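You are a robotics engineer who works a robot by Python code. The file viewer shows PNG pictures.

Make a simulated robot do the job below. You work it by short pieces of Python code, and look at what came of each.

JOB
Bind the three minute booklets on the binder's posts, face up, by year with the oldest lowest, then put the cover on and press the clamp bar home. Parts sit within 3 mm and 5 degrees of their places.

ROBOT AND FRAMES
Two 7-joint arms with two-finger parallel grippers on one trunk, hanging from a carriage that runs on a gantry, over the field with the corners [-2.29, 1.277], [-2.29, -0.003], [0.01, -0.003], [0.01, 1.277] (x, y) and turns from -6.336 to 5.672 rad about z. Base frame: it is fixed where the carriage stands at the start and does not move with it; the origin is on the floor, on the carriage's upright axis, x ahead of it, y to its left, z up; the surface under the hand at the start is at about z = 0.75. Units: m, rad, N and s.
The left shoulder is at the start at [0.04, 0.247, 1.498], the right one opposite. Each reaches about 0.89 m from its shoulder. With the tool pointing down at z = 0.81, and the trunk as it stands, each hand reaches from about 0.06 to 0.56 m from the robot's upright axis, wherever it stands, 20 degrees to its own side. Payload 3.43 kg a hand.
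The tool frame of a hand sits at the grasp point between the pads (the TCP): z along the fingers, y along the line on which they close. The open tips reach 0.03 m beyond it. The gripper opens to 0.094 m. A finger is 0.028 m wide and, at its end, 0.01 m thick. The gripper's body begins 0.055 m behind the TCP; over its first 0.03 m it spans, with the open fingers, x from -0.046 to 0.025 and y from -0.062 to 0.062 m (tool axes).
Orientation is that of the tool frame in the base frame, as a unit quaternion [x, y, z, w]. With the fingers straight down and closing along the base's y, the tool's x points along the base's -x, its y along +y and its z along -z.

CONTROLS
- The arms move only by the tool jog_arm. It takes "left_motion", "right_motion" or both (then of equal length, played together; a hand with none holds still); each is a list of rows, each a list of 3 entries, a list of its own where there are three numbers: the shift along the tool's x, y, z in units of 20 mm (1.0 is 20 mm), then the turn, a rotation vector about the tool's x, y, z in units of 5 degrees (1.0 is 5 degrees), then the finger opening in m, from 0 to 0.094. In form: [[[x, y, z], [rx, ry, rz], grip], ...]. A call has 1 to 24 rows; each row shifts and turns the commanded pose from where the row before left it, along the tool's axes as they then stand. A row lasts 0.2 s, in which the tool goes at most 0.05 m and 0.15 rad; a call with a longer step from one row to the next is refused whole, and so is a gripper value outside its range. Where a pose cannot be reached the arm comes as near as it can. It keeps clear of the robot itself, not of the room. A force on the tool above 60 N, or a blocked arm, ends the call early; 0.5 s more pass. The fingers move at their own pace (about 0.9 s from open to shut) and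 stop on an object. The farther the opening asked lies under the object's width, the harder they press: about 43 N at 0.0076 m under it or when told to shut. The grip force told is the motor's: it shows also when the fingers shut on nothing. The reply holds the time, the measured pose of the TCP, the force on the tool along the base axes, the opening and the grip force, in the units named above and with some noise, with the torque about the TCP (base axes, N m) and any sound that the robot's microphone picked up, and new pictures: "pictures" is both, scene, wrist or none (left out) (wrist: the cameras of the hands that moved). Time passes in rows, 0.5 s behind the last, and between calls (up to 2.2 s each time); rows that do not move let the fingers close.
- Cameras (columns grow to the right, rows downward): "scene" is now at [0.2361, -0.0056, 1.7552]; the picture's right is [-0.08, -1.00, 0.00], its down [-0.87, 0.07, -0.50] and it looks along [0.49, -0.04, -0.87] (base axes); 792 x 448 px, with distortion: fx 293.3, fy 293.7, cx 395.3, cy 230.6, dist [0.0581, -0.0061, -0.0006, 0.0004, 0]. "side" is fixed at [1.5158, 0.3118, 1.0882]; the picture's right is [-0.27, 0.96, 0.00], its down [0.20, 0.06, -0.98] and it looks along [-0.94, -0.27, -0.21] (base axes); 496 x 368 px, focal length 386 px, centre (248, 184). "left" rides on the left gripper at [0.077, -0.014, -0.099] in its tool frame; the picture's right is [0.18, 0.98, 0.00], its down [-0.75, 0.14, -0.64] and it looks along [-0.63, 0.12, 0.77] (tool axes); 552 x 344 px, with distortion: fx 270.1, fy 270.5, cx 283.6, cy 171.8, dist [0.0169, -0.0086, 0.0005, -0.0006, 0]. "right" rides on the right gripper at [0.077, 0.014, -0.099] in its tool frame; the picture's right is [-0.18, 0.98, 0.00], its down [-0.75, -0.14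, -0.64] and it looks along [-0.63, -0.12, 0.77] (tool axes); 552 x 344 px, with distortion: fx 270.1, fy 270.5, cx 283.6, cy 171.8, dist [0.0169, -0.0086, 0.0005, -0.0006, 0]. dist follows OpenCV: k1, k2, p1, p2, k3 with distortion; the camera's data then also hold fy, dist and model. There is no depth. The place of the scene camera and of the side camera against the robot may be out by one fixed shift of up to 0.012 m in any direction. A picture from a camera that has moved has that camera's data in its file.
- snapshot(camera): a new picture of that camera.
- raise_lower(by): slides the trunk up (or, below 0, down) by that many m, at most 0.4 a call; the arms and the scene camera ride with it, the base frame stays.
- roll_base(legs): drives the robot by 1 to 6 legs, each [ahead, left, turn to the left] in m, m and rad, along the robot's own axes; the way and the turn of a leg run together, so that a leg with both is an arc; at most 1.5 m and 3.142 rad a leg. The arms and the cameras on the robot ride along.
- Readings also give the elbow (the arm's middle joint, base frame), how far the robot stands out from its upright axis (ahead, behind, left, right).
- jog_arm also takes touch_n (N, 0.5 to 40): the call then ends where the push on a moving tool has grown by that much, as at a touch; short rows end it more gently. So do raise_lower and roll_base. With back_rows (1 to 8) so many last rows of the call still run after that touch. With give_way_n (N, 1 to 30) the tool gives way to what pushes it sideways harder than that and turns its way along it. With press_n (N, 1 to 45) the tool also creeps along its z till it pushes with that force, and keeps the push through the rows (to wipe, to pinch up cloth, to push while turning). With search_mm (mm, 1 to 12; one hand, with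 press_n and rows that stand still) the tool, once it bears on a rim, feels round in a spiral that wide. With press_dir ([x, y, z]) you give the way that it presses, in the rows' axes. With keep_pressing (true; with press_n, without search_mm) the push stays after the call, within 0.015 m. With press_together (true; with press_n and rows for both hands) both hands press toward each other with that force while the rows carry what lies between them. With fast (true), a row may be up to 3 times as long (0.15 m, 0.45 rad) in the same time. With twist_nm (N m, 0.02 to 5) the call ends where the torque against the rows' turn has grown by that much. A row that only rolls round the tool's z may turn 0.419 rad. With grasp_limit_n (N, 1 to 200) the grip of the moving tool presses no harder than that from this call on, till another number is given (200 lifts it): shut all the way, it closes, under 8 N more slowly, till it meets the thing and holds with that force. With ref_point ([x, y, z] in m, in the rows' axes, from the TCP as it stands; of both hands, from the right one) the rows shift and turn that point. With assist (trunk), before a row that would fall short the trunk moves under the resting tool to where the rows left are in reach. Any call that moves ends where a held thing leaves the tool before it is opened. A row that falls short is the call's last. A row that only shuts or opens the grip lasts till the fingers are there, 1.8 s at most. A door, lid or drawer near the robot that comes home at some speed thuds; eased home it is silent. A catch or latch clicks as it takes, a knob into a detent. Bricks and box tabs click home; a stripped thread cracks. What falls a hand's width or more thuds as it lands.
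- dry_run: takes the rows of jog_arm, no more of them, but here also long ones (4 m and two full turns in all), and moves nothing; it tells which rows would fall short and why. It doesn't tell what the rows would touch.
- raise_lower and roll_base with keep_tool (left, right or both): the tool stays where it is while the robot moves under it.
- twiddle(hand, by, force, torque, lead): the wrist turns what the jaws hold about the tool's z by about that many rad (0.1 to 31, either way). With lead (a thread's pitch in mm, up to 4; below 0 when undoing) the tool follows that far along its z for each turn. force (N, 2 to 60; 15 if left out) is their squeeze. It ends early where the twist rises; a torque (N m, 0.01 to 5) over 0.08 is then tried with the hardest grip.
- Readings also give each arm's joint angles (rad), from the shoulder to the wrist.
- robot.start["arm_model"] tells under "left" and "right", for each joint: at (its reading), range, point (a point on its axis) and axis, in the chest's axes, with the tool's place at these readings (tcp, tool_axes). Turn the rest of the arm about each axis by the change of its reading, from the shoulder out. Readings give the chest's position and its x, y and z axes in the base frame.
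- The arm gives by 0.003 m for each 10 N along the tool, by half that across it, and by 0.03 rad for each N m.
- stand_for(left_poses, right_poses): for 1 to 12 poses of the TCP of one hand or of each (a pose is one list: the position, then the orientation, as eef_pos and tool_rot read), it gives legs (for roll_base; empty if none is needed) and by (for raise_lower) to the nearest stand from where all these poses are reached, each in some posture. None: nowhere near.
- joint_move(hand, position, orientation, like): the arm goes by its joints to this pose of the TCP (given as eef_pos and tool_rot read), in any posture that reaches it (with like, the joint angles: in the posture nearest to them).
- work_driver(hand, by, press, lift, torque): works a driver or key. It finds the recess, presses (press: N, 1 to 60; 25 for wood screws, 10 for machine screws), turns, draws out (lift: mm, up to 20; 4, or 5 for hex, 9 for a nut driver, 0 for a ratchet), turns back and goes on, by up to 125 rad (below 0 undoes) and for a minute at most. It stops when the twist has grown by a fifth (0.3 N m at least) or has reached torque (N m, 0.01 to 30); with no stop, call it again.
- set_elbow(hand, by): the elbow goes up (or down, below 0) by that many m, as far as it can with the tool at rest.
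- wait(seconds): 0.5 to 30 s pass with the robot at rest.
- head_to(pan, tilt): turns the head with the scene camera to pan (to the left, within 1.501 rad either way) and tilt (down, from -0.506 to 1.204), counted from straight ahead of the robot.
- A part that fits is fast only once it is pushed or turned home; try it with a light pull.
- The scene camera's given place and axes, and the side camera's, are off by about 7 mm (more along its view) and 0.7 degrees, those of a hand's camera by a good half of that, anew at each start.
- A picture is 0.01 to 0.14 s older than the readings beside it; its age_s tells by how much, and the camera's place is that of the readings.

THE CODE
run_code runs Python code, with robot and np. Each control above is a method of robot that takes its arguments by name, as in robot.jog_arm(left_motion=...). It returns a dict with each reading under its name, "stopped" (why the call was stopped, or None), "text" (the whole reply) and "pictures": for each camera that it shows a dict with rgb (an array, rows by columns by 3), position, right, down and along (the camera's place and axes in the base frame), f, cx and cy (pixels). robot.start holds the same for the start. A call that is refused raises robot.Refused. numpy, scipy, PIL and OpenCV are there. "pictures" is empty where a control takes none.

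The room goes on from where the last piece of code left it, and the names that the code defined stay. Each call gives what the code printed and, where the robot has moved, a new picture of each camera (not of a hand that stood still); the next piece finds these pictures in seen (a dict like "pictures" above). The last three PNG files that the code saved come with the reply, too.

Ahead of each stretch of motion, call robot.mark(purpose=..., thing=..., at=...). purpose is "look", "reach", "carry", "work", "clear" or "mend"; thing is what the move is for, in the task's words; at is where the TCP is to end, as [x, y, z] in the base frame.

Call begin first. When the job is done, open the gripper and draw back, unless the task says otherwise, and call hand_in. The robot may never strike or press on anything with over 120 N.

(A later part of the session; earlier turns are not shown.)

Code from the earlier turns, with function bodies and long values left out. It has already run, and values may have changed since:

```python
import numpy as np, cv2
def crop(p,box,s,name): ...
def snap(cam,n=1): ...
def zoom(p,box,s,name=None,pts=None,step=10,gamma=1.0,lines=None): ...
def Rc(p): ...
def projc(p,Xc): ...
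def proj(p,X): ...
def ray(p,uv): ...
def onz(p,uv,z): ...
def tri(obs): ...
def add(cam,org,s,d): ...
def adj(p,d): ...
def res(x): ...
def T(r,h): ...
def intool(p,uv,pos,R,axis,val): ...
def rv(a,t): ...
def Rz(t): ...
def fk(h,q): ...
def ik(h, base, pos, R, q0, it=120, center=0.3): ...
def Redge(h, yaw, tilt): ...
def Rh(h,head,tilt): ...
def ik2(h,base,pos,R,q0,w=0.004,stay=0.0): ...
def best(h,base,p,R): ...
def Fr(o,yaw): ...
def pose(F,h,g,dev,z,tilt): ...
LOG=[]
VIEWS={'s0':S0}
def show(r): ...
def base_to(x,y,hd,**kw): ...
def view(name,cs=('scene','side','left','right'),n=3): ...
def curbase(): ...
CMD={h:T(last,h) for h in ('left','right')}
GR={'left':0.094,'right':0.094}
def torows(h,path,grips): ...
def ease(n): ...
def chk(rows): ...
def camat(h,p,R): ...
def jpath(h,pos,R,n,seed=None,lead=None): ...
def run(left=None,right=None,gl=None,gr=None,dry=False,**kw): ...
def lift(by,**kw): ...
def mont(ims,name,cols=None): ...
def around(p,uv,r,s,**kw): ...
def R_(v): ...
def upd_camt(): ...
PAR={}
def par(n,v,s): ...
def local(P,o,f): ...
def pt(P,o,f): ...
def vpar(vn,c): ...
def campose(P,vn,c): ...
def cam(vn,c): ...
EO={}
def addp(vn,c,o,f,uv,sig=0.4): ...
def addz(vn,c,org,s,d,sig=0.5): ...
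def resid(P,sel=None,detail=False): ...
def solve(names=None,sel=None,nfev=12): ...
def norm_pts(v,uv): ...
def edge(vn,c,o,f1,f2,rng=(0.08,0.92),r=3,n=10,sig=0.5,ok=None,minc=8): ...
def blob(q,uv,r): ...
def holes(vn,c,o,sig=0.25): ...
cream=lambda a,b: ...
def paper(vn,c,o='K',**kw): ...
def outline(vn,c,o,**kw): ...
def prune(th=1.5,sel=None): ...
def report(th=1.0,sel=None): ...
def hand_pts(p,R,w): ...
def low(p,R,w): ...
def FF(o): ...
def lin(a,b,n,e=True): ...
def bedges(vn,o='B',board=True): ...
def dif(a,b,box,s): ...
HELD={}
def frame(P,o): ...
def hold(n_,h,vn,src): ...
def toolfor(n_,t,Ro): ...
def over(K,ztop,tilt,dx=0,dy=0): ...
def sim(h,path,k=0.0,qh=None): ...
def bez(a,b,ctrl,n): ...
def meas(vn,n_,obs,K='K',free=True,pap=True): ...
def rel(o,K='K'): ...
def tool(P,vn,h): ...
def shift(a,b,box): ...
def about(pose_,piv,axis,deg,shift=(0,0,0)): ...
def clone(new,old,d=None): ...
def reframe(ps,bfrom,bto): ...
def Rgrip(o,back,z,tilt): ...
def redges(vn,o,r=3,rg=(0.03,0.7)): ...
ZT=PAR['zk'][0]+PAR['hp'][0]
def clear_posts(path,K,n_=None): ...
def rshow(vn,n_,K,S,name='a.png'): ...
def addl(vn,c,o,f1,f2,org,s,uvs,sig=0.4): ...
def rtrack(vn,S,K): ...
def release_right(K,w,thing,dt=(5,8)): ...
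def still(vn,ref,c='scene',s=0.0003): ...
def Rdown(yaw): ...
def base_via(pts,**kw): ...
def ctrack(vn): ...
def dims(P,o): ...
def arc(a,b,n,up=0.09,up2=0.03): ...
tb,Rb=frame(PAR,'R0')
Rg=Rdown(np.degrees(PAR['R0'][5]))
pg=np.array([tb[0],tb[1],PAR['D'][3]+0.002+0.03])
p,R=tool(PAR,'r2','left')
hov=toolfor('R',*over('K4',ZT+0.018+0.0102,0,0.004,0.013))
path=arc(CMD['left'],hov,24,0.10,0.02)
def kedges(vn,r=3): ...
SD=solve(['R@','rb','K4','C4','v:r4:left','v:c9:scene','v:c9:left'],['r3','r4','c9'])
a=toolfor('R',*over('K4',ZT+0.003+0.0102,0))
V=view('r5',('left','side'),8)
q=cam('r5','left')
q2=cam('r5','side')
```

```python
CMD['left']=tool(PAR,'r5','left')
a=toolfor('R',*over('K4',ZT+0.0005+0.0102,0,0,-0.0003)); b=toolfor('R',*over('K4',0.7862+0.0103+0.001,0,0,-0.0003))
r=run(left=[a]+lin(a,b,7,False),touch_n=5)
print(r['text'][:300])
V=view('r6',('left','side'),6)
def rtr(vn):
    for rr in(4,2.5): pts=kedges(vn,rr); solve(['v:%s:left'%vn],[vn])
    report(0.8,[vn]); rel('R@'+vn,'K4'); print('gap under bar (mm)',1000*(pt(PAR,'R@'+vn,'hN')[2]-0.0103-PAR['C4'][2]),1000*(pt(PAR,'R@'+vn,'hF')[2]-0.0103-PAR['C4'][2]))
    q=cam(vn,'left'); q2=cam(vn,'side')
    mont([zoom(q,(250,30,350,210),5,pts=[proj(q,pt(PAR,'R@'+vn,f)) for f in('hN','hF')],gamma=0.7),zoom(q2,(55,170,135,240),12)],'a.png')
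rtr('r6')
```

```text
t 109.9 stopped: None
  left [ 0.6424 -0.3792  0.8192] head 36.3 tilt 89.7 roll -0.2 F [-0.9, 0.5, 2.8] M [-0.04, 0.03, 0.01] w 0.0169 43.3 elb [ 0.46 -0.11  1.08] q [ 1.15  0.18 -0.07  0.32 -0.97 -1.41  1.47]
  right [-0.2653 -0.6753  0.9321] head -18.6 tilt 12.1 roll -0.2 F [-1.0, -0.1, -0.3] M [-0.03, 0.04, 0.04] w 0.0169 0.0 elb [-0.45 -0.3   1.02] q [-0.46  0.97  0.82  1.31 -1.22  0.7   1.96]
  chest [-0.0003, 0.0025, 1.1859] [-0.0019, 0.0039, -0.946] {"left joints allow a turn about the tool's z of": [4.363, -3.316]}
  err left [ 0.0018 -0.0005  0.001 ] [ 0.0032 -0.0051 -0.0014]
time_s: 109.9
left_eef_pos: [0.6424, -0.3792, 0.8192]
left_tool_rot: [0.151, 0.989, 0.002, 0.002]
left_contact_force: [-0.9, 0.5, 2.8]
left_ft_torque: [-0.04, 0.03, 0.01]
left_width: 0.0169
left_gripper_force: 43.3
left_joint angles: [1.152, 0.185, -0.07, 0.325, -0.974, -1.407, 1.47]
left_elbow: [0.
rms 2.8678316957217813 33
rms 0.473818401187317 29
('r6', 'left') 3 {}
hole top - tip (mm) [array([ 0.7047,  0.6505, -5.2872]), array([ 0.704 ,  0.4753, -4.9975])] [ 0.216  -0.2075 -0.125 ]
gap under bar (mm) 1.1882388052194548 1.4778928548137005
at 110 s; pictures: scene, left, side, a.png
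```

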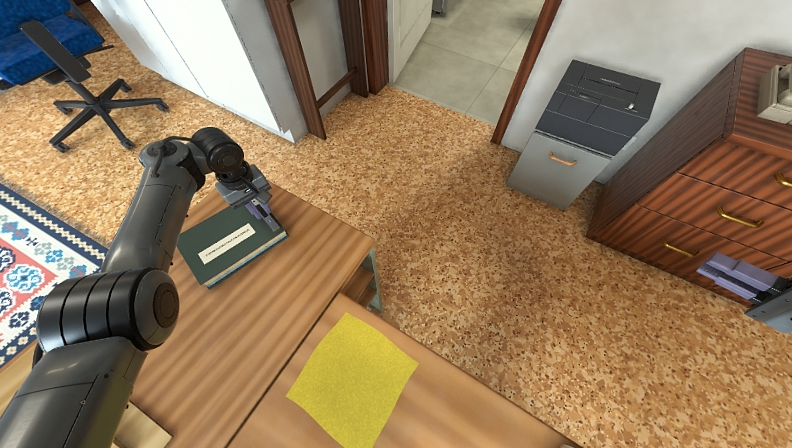

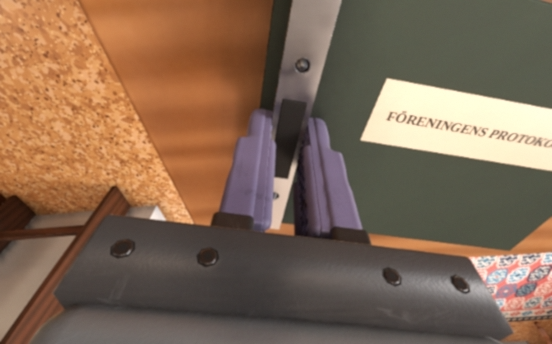

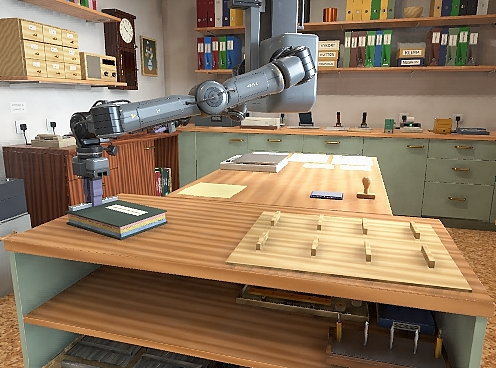

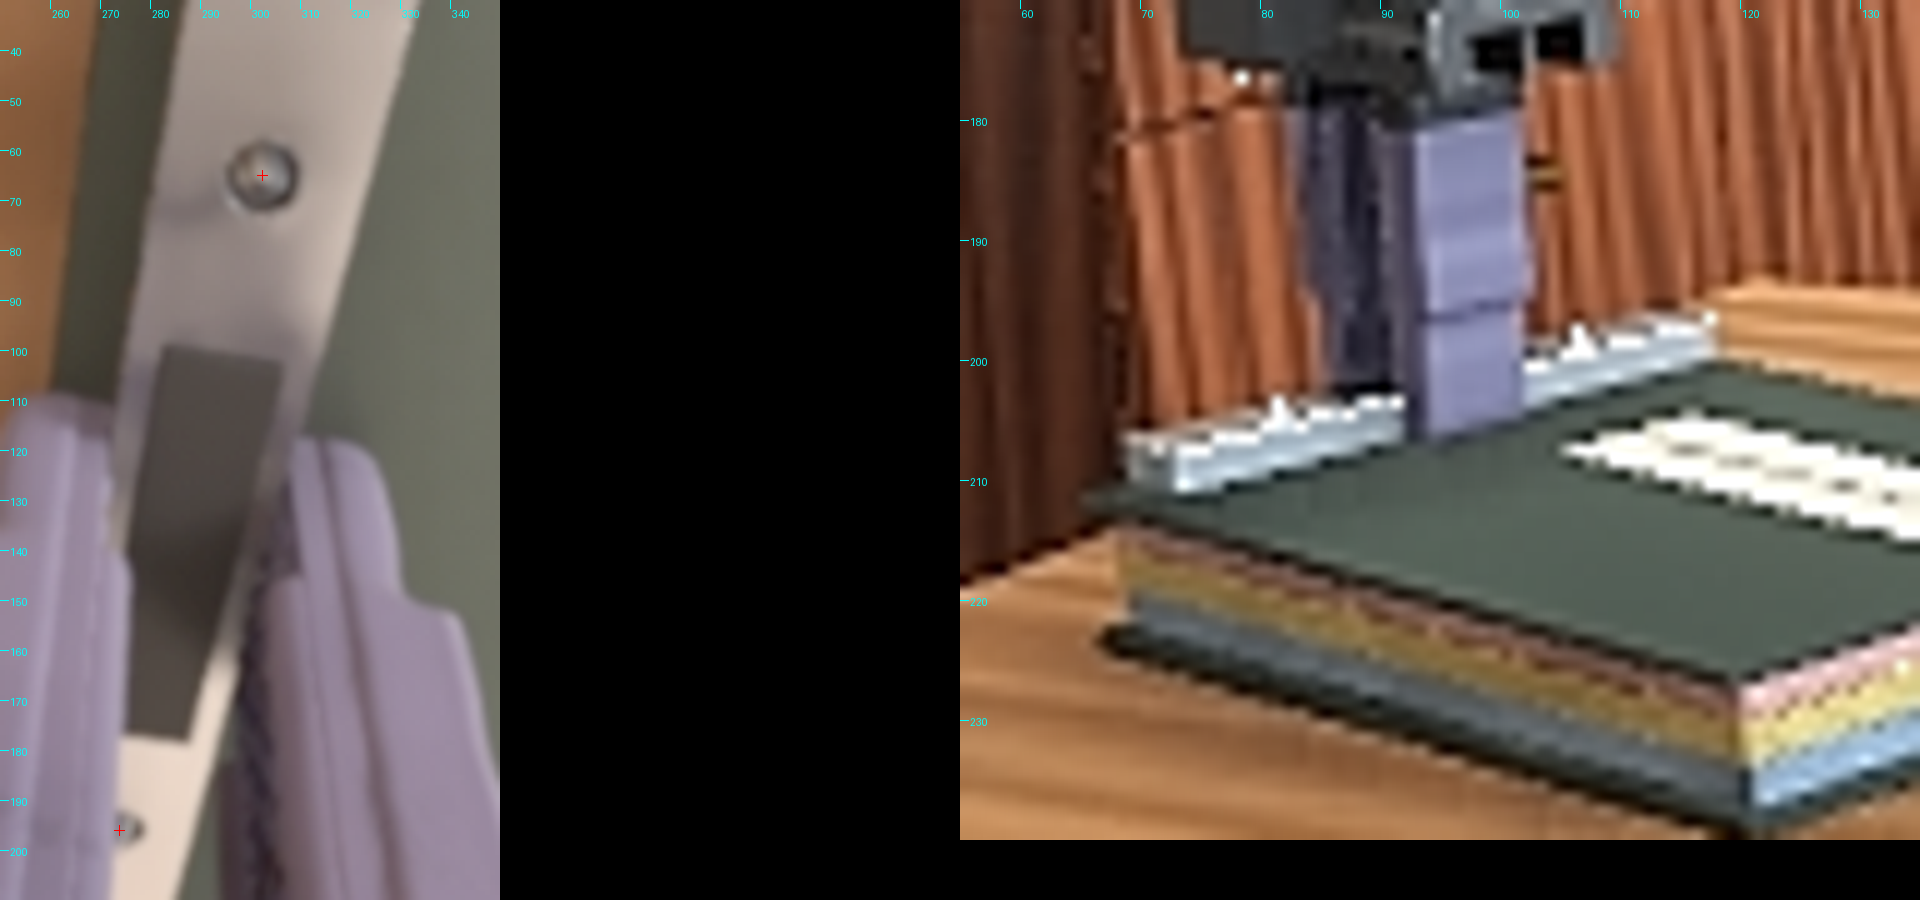

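```python
import inspect
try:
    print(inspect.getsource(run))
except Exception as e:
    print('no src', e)
print(CMD['left'], GR)
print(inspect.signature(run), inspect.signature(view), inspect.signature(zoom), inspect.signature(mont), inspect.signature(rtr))
from PIL import Image
for c in ('left','side','scene'):
    p=robot.snapshot(camera=c)
    p=p['pictures'][c] if 'pictures' in p else p
    Image.fromarray(p['rgb']).resize((p['rgb'].shape[1]*2,p['rgb'].shape[0]*2),Image.LANCZOS).save(f'now_{c}.png')
```

```text
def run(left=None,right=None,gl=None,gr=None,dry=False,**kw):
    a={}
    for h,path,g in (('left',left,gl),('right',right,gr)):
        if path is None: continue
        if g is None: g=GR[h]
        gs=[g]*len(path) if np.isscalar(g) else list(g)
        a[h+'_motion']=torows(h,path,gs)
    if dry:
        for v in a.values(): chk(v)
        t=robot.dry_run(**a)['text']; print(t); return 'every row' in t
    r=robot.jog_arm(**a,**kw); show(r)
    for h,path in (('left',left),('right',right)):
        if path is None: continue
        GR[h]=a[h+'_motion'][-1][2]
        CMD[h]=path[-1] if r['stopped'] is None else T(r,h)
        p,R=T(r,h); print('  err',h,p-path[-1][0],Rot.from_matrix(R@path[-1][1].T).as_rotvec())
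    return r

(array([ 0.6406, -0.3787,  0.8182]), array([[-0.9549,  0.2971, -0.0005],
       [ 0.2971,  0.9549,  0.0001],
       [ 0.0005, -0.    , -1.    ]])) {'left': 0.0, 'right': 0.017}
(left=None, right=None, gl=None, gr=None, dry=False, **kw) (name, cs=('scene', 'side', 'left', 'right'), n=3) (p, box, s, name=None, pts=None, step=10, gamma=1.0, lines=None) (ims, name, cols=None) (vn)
at 110 s; pictures: now_left.png, now_side.png, now_scene.png
```

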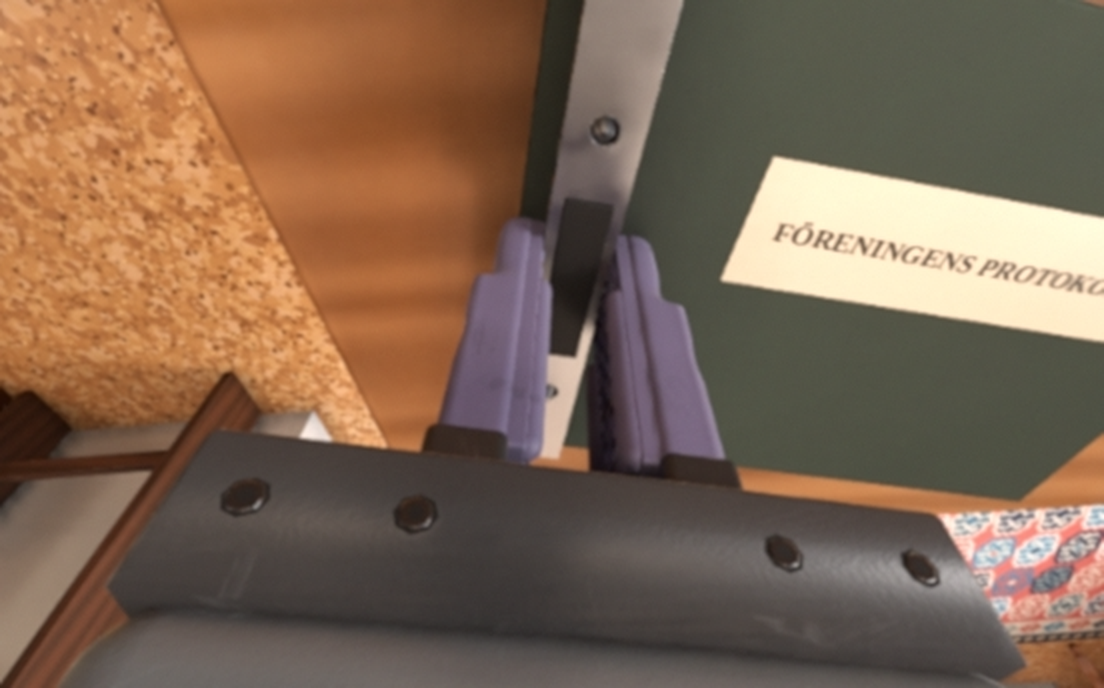

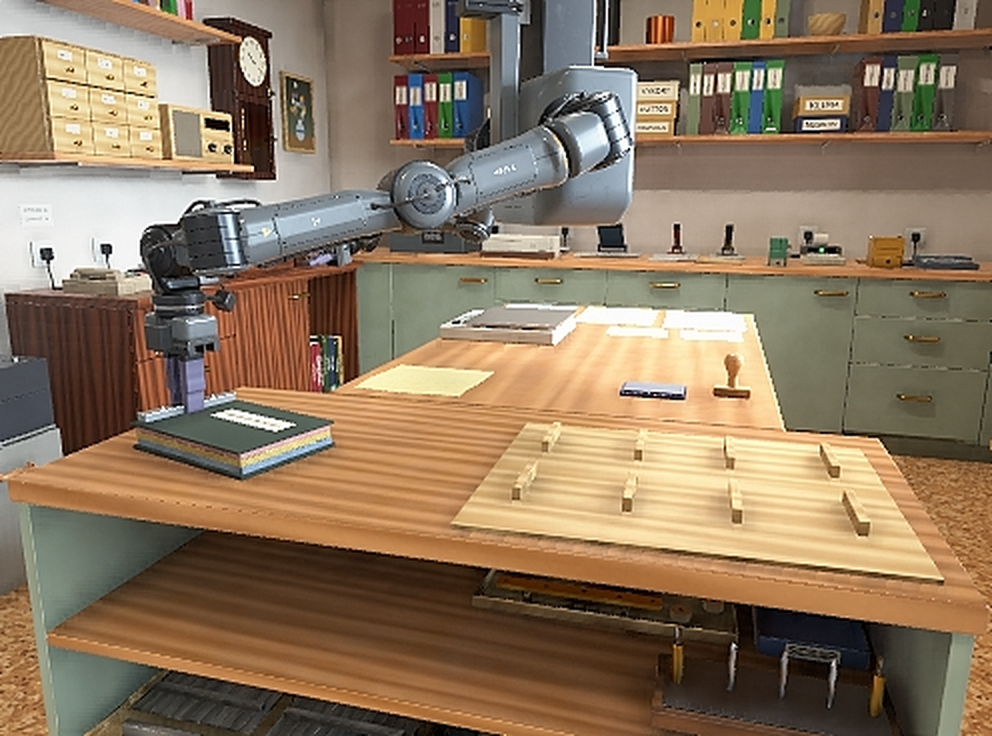

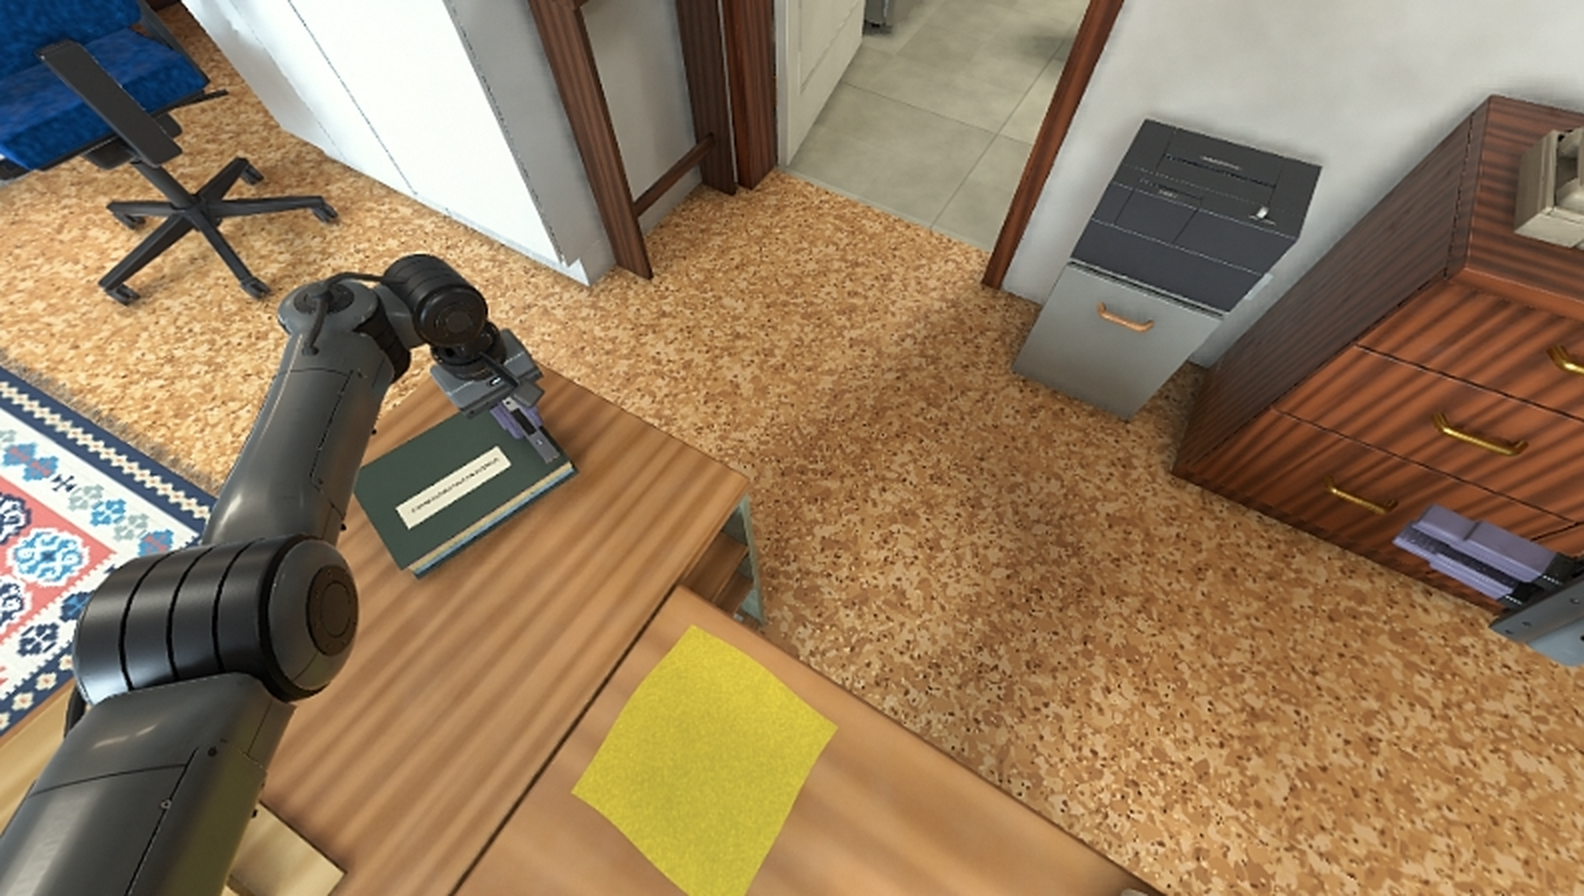

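```python
robot.mark(purpose='work', thing='the clamp bar', at=[0.641,-0.379,0.817])
r=run(left=[CMD['left']]*8, press_n=30)
print(r['text'])
V=view('r7',('left','side'),6); rtr('r7')
```

```text
t 111.7 stopped: None
  left [ 0.6424 -0.3788  0.8183] head 81.3 tilt 89.8 roll 0.0 F [-13.5, 9.1, 31.6] M [0.3, 0.3, 0.17] w 0.0169 43.1 elb [ 0.46 -0.11  1.08] q [ 1.16  0.18 -0.07  0.31 -0.94 -1.4   1.44]
  right [-0.2654 -0.6748  0.9317] head -18.5 tilt 12.2 roll -0.1 F [-0.3, 0.1, -0.3] M [-0.02, 0.0, 0.01] w 0.0169 0.1 elb [-0.45 -0.3   1.02] q [-0.46  0.97  0.81  1.31 -1.22  0.7   1.96]
  chest [-0.0004, 0.0029, 1.1859] [-0.002, 0.0039, -0.946] {'left_mean force': [-10.89, 7.44, 25.88], 'right_mean force': [-0.04, 0.2, 0.11], "left joints allow a turn about the tool's z of": [4.363, -3.316], 'heard': 'snap'}
  err left [ 0.0018 -0.0001  0.0001] [ 0.0038 -0.0011 -0.0014]
time_s: 111.7
left_eef_pos: [0.6424, -0.3788, 0.8183]
left_tool_rot: [0.151, 0.989, 0.002, 0.0]
left_contact_force: [-13.5, 9.1, 31.6]
left_mean force: [-10.89, 7.44, 25.88]
left_ft_torque: [0.3, 0.3, 0.17]
left_width: 0.0169
left_gripper_force: 43.1
left_joint angles: [1.157, 0.182, -0.072, 0.312, -0.944, -1.405, 1.442]
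left_elbow: [0.4593, -0.1097, 1.078]
right_eef_pos: [-0.2654, -0.6748, 0.9317]
right_tool_rot: [0.631, 0.455, 0.366, 0.51]
right_contact_force: [-0.3, 0.1, -0.3]
right_mean force: [-0.04, 0.2, 0.11]
right_ft_torque: [-0.02, 0.0, 0.01]
right_width: 0.0169
right_gripper_force: 0.1
right_joint angles: [-0.457, 0.967, 0.813, 1.314, -1.222, 0.702, 1.96]
right_elbow: [-0.4458, -0.3009, 1.0204]
left joints allow a turn about the tool's z of: [4.363, -3.316]
trunk travel left (down, up): [-0.339, 0.442]
robot x, y, heading: [-0.002, 0.0039, -0.946]
stands out: [0.741, 0.099, 0.409, 0.793]
chest position: [-0.0004, 0.0029, 1.1859]
chest axes: [[0.5861, -0.8103, -0.0002], [0.8103, 0.5861, 0.0001], [0.0, -0.0002, 1.0]]
head pan, tilt: [-0.08, 1.051]
heard: snap
rms 2.716624821389666 32
rms 0.5068482177958684 28
('r7', 'left') 3 {}
hole top - tip (mm) [array([ 1.3507,  0.4264, -6.1525]), array([ 1.3507,  0.3529, -6.1952])] [ 0.2415  0.0304 -0.0527]
gap under bar (mm) 0.322891803616554 0.2802608868616163
at 112 s; pictures: scene, side, a.png
```

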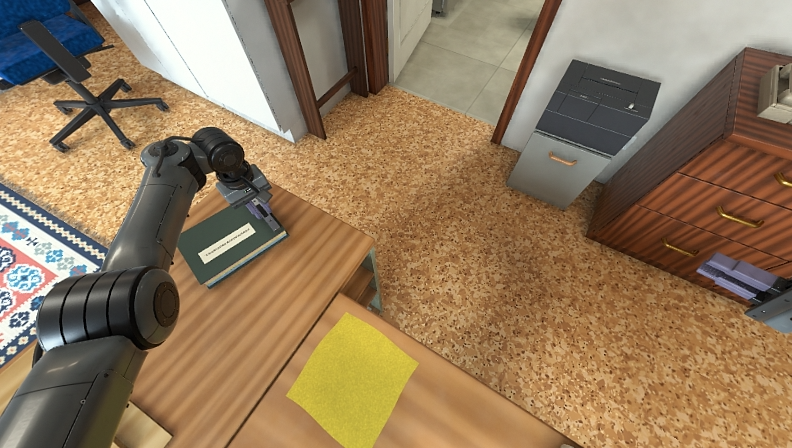

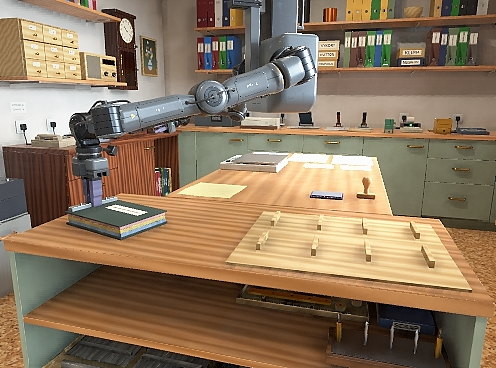

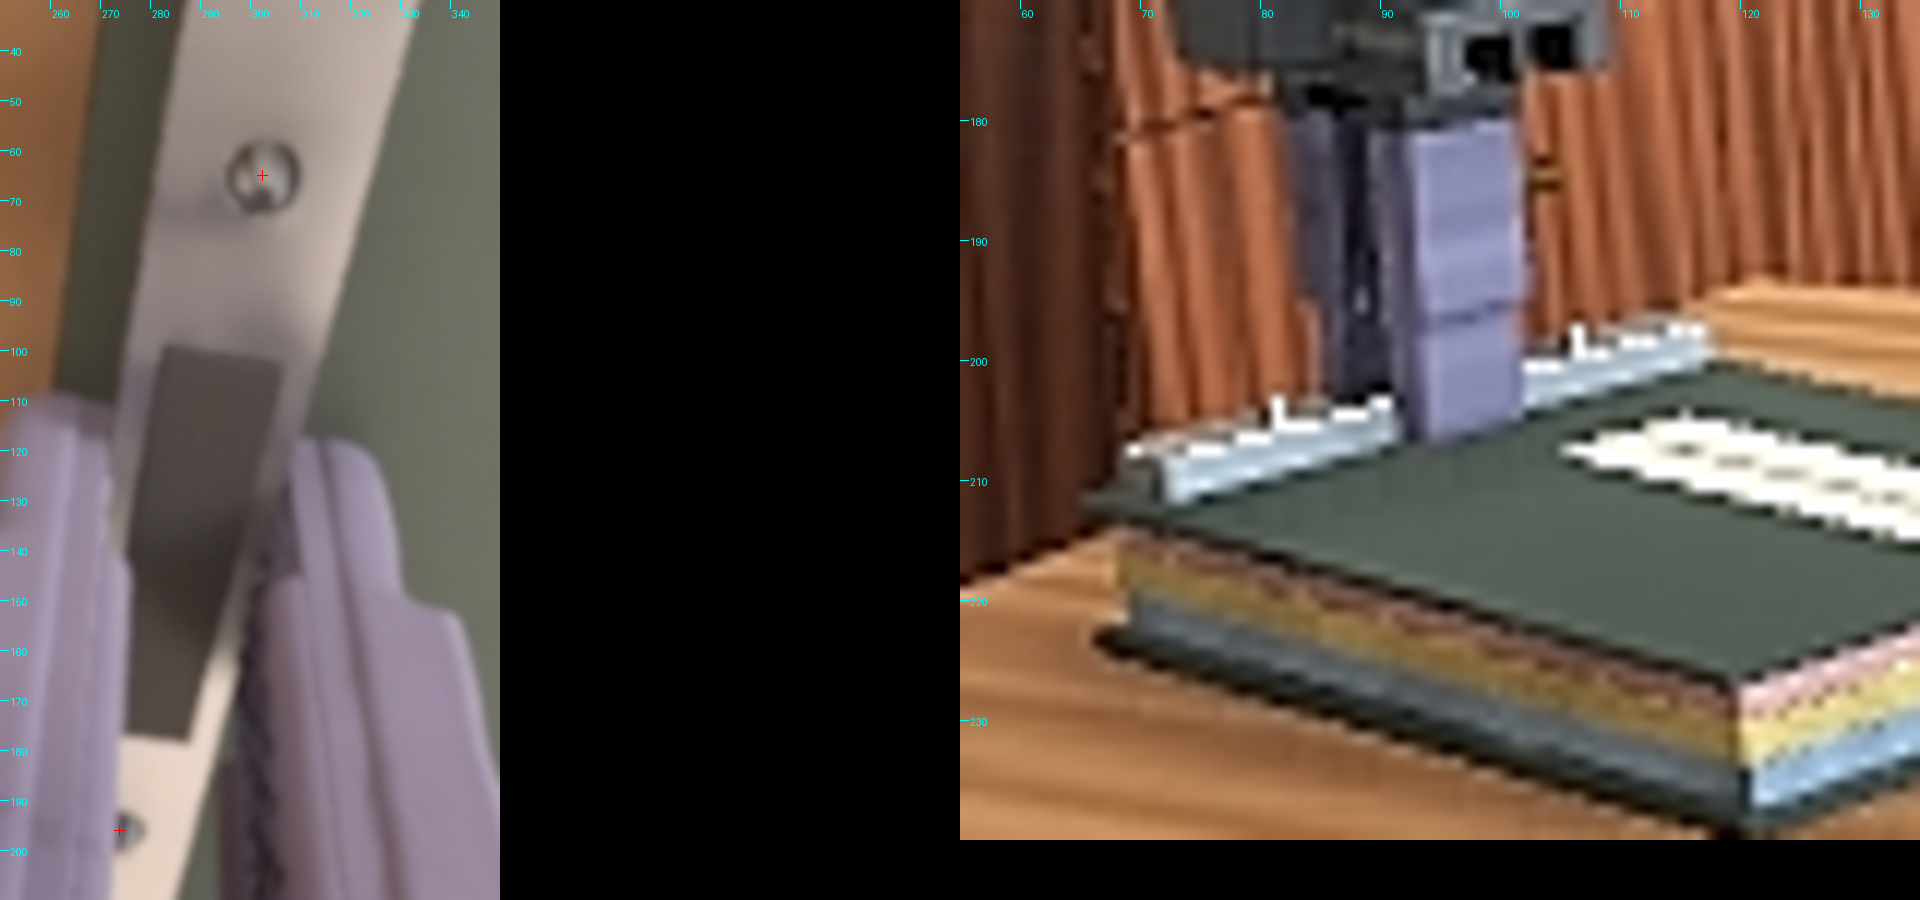

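```python
s=robot.snapshot(camera='left')
print(s.keys()); print(s['text'])
```

```text
dict_keys(['stopped', 'text', 'taken', 'pictures'])
taken
at 112 s; pictures: none, as the robot has not moved
```

```python
r=show(robot.wait(seconds=0.5))
```

```text
t 112.2 stopped: None
  left [ 0.6426 -0.379   0.8183] head 81.4 tilt 89.9 roll 0.0 F [-13.1, 9.1, 30.0] M [0.23, 0.3, 0.15] w 0.0169 43.3 elb [ 0.46 -0.11  1.08] q [ 1.16  0.18 -0.07  0.31 -0.94 -1.4   1.44]
  right [-0.2653 -0.6749  0.9317] head -18.5 tilt 12.2 roll -0.1 F [0.5, -0.3, 0.4] M [0.04, 0.04, -0.03] w 0.0169 0.0 elb [-0.45 -0.3   1.02] q [-0.46  0.97  0.81  1.31 -1.22  0.7   1.96]
  chest [-0.0002, 0.0028, 1.1859] [-0.002, 0.0039, -0.946] {'left_mean force': [-12.54, 9.49, 29.94], 'right_mean force': [-0.12, -0.13, 0.08]}
at 112 s; pictures: scene, side
```

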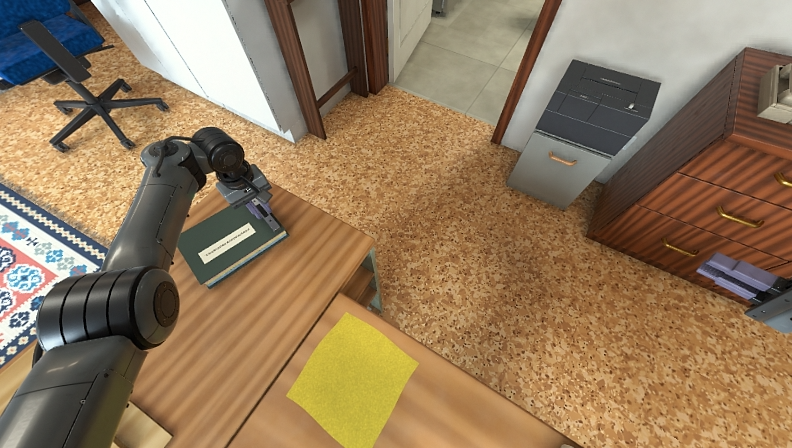

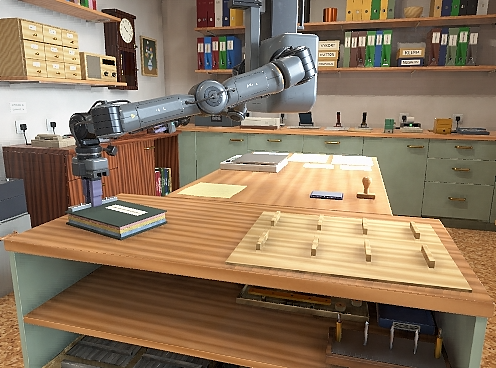

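```python
print([(l['time_s'],l['left_contact_force'][2],l.get('left_mean force')) for l in LOG[-12:]])
robot.mark(purpose='work', thing='the clamp bar', at=[0.6424,-0.379,0.819])
def up(d,n,still=2):
    p,R=CMD['left']
    path=[(p+np.array([0,0,d*(i+1)/n]),R) for i in range(n)]
    return run(left=path+[path[-1]]*still)
f0=29.94
r=up(0.005,2,0); f1=r['left_contact_force'][2]
k=(f0-f1)/0.005
print('k',k)
if f1>-2.5:
    d=float(np.clip((f1+4.5)/k,0.001,0.012)); print('d',d)
    r=up(d,4,3)
CMD['left']=(np.array([0.6406,-0.3787,r['left_eef_pos'][2]]),CMD['left'][1])
V=view('r8',('left','side'),6); rtr('r8')
```

```text
[(88.0, -1.2, None), (88.9, -1.0, None), (90.6, -1.5, None), (93.4, -0.1, None), (98.7, 0.5, None), (100.6, 0.3, None), (101.6, 0.9, [-0.04, 0.05, 0.09]), (106.9, 0.1, None), (107.8, 0.0, None), (109.9, 2.8, None), (111.7, 31.6, [-10.89, 7.44, 25.88]), (112.2, 30.0, [-12.54, 9.49, 29.94])]
t 112.8 stopped: None
  left [ 0.6426 -0.379   0.8183] head 36.4 tilt 89.8 roll -0.1 F [-6.1, 1.4, 15.2] M [0.2, 0.19, 0.1] w 0.0169 43.4 elb [ 0.46 -0.11  1.08] q [ 1.15  0.18 -0.07  0.32 -0.96 -1.41  1.45]
  right [-0.2651 -0.6756  0.9323] head -18.6 tilt 12.1 roll -0.2 F [0.5, -0.1, 0.1] M [0.03, -0.02, 0.01] w 0.0169 0.0 elb [-0.45 -0.3   1.02] q [-0.46  0.97  0.82  1.31 -1.22  0.7   1.96]
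  chest [0.0004, 0.0014, 1.187] [-0.0019, 0.0038, -0.946] {"left joints allow a turn about the tool's z of": [4.363, -3.316]}
  err left [ 0.002  -0.0003 -0.0049] [ 0.0016 -0.0028  0.0006]
k 2948.0000000000005
d 0.006682496607869741
t 114.3 stopped: None
  left [ 0.6423 -0.3791  0.8188] head 81.4 tilt 89.9 roll 0.0 F [0.3, -3.6, 0.3] M [0.01, 0.07, -0.04] w 0.0169 42.4 elb [ 0.46 -0.11  1.08] q [ 1.15  0.18 -0.07  0.33 -0.97 -1.41  1.47]
  right [-0.2649 -0.6754  0.9333] head -18.6 tilt 12.1 roll -0.2 F [0.1, 0.8, 0.7] M [0.0, 0.02, 0.01] w 0.0169 0.0 elb [-0.44 -0.3   1.02] q [-0.46  0.97  0.82  1.31 -1.22  0.7   1.96]
  chest [0.0001, 0.0012, 1.1871] [-0.0019, 0.0039, -0.946] {'left_mean force': [0.51, -3.25, 0.5], 'right_mean force': [-0.3, -0.1, -0.17], "left joints allow a turn about the tool's z of": [4.538, -3.316]}
  err left [ 0.0017 -0.0004 -0.0111] [ 0.0019 -0.0008  0.0006]
rms 2.76111730587416 33
rms 0.4264760309862018 28
('r8', 'left') 3 {}
hole top - tip (mm) [array([ 0.8805,  0.4089, -6.0505]), array([ 0.8803,  0.2579, -5.9688])] [ 0.1521 -0.0586 -0.108 ]
gap under bar (mm) 0.42494599400366706 0.50661107529415
at 114 s; pictures: scene, side, a.png
```

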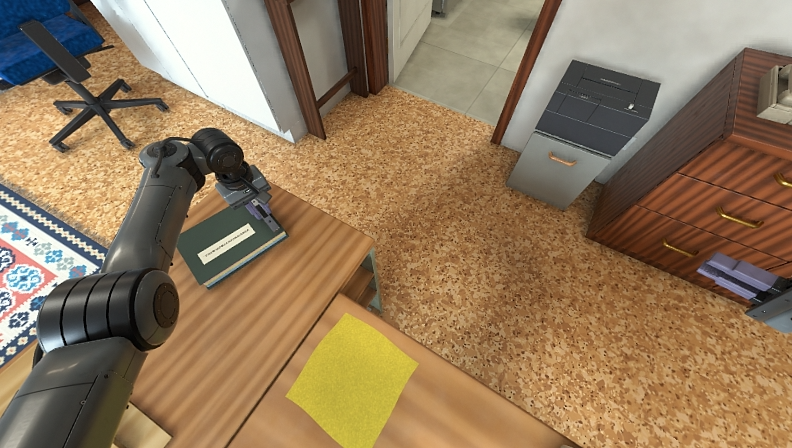

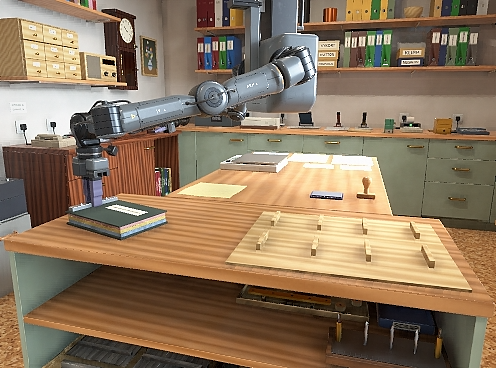

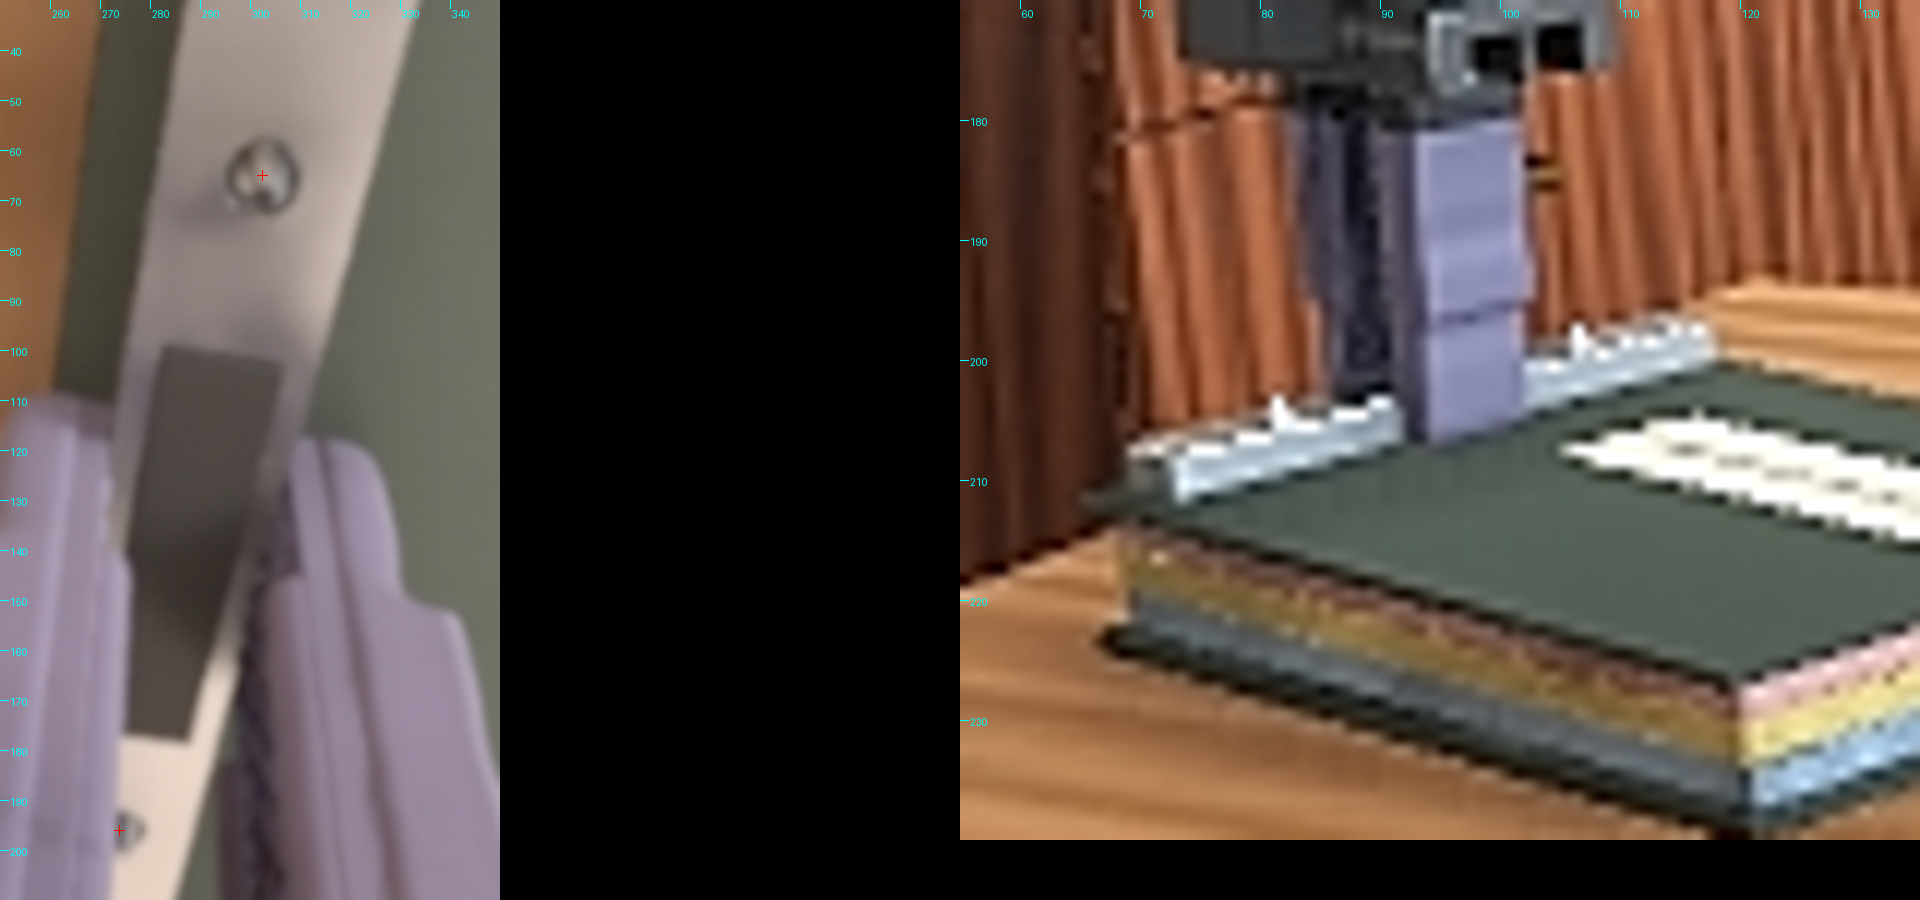

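```python
robot.mark(purpose='work', thing='the clamp bar', at=[0.6424,-0.379,0.820])
r=up(0.003,2,3)
V=view('r9',('left','side'),6); rtr('r9')
# is the cover still fixed relative to the hand camera?
import cv2
def flow(a,b,box):
    A=cv2.cvtColor(a,cv2.COLOR_RGB2GRAY).astype(np.float32)[box[1]:box[3],box[0]:box[2]]
    B=cv2.cvtColor(b,cv2.COLOR_RGB2GRAY).astype(np.float32)[box[1]:box[3],box[0]:box[2]]
    W=np.eye(2,3,dtype=np.float32)
    _,W=cv2.findTransformECC(A,B,W,cv2.MOTION_TRANSLATION,(3,100,1e-6),None,1)
    return W[:,2]
for a,b in (('r7','r8'),('r8','r9')):
    print(a,b,'label',flow(VIEWS[a]['left']['rgb'],VIEWS[b]['left']['rgb'],(350,65,460,165)),'far edge',flow(VIEWS[a]['left']['rgb'],VIEWS[b]['left']['rgb'],(480,220,550,255)))
```

```text
t 115.4 stopped: None
  left [ 0.6425 -0.3771  0.8176] head 17.8 tilt 89.7 roll -0.2 F [0.0, -0.9, -6.1] M [-0.01, 0.03, -0.11] w 0.0169 42.5 elb [ 0.46 -0.11  1.08] q [ 1.14  0.19 -0.07  0.33 -0.99 -1.41  1.48]
  right [-0.2648 -0.6757  0.9311] head -18.6 tilt 12.1 roll -0.2 F [0.8, 0.3, 0.2] M [-0.01, 0.04, 0.02] w 0.0169 0.1 elb [-0.44 -0.3   1.02] q [-0.46  0.97  0.82  1.31 -1.22  0.7   1.96]
  chest [0.0008, 0.001, 1.1854] [-0.0019, 0.0039, -0.946] {'left_mean force': [0.37, -1.44, -5.05], 'right_mean force': [-0.2, 0.09, 0.12], "left joints allow a turn about the tool's z of": [4.538, -3.316]}
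  err left [ 0.0019  0.0016 -0.0042] [ 0.0013 -0.0048 -0.0037]
rms 2.9569345374394658 30
rms 0.7157919098560175 28
('r9', 'left') 3 {}
hole top - tip (mm) [array([ 0.3417,  0.4847, -6.1763]), array([ 0.3406,  0.1687, -5.8988])] [ 0.1738 -0.1989 -0.2258]
gap under bar (mm) 0.2990846669482794 0.5765693150246998
r7 r8 label [0.0301 0.2093] far edge [0.2416 0.09  ]
r8 r9 label [-0.0448  0.0573] far edge [-0.3424 -0.0358]
at 115 s; pictures: scene, side, a.png
```

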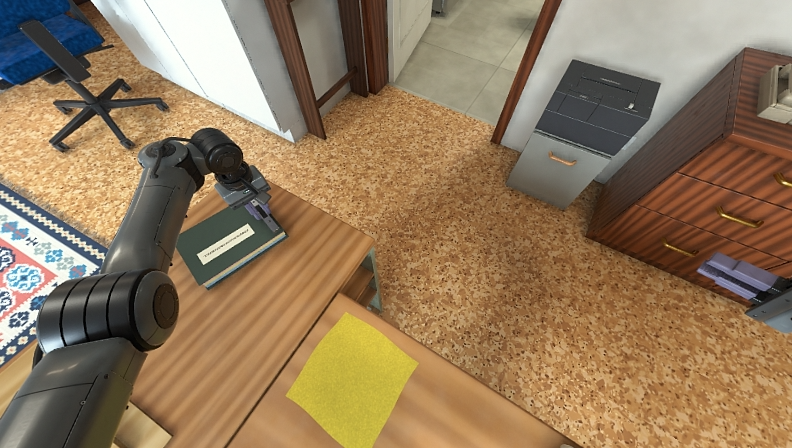

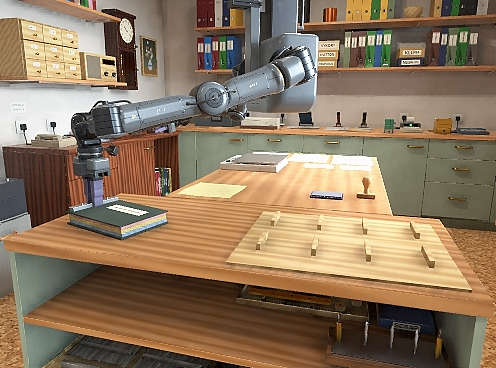

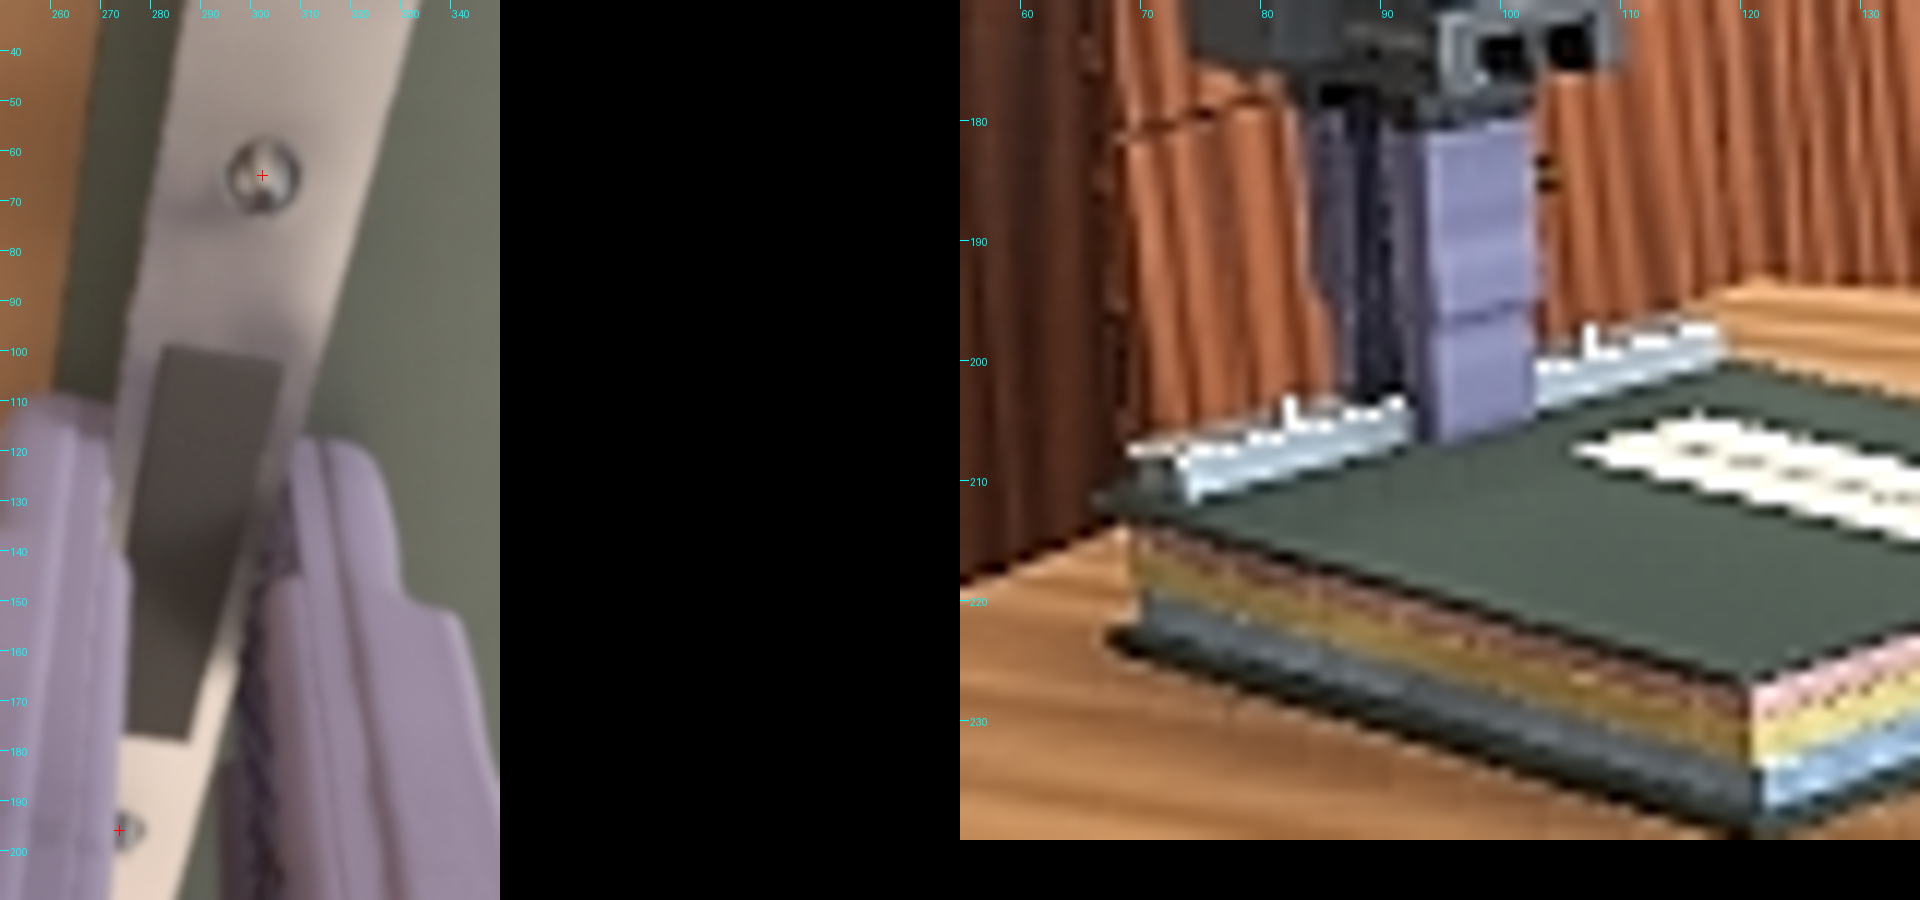

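```python
p0,R0=CMD['left']
for d in ([0,0,0.14],[-0.02,0.025,0.15],[-0.04,0.05,0.16]):
    end=(p0+np.array(d),R0)
    path=[CMD['left']]*3+bez(CMD['left'],end,[p0+np.array([0,0,0.08])],7)
    print(d); run(left=path,gl=0.05,dry=True)
```

```text
[0, 0, 0.14]
max step 0.02489795918367344 0.0
every row is in reach
[-0.02, 0.025, 0.15]
max step 0.027277246666497196 0.0
left hand would fall short: row 8, 9, 10 (row 8: joint 5, 6 at its end (1 is at the shoulder); short by 0.007 m and 0.0 rad; another posture of the arm reaches the last pose; with assist the robot looks for a place from which the rows are in reach)
[-0.04, 0.05, 0.16]
max step 0.030735719307695468 0.0
left hand would fall short: row 8, 9, 10 (row 8: joint 6 at its end (1 is at the shoulder); short by 0.018 m and 0.0 rad; another posture of the arm reaches the last pose; with assist the robot looks for a place from which the rows are in reach)
at 115 s; pictures: scene, side
```

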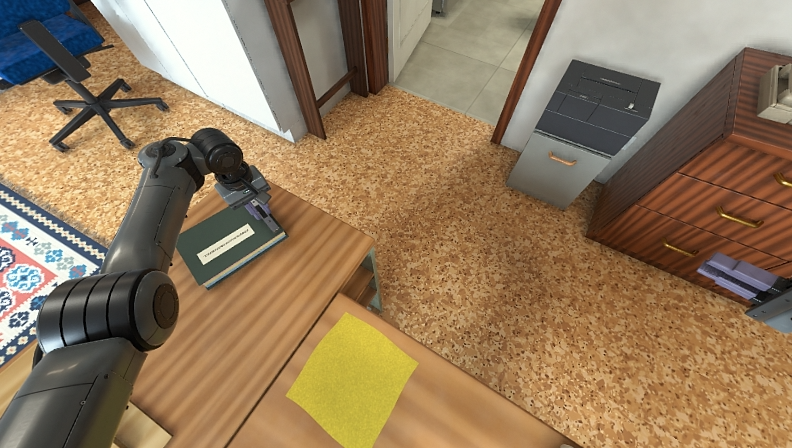

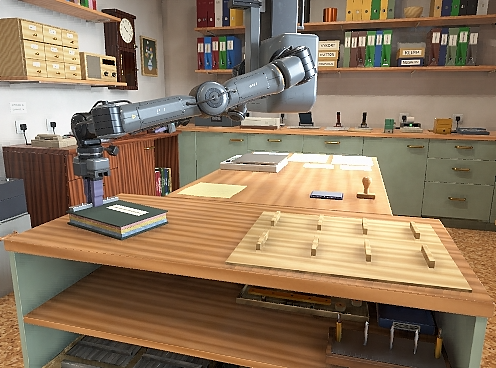

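```python
p0,R0=CMD['left']
end=(p0+np.array([0,0,0.135]),R0)
robot.mark(purpose='clear', thing='the clamp bar', at=[float(x) for x in end[0]])
path=[CMD['left']]*3+lin(CMD['left'],end,7)
r=run(left=path,gl=0.05)
V=view('fin',('left','side','scene'),6)
zoom(V['side'],(55,180,180,250),12,'f_side.png')
zoom(V['scene'],(160,180,310,300),9,'f_scene.png')
zoom(V['left'],(0,0,552,344),3,'f_left.png',step=50,gamma=0.8)
```

```text
t 119.3 stopped: None
  left [ 0.6425 -0.3797  0.9548] head 17.8 tilt 89.7 roll -0.2 F [0.9, 0.5, -0.3] M [0.01, 0.01, -0.01] w 0.0501 0.1 elb [ 0.47 -0.12  1.16] q [ 1.4   0.18  0.13  0.19 -1.33 -1.68  1.76]
  right [-0.2644 -0.6758  0.9307] head -18.6 tilt 12.1 roll -0.2 F [0.6, 0.8, -0.1] M [0.02, 0.04, 0.04] w 0.0169 0.0 elb [-0.44 -0.3   1.02] q [-0.46  0.97  0.82  1.31 -1.22  0.7   1.96]
  chest [0.0011, 0.0009, 1.1854] [-0.0019, 0.0039, -0.946] {"left joints allow a turn about the tool's z of": [4.712, -3.491]}
  err left [ 0.0019 -0.001  -0.002 ] [ 0.0013 -0.0048 -0.0037]
at 119 s; pictures: scene, left, side, f_side.png, f_scene.png, f_left.png
```

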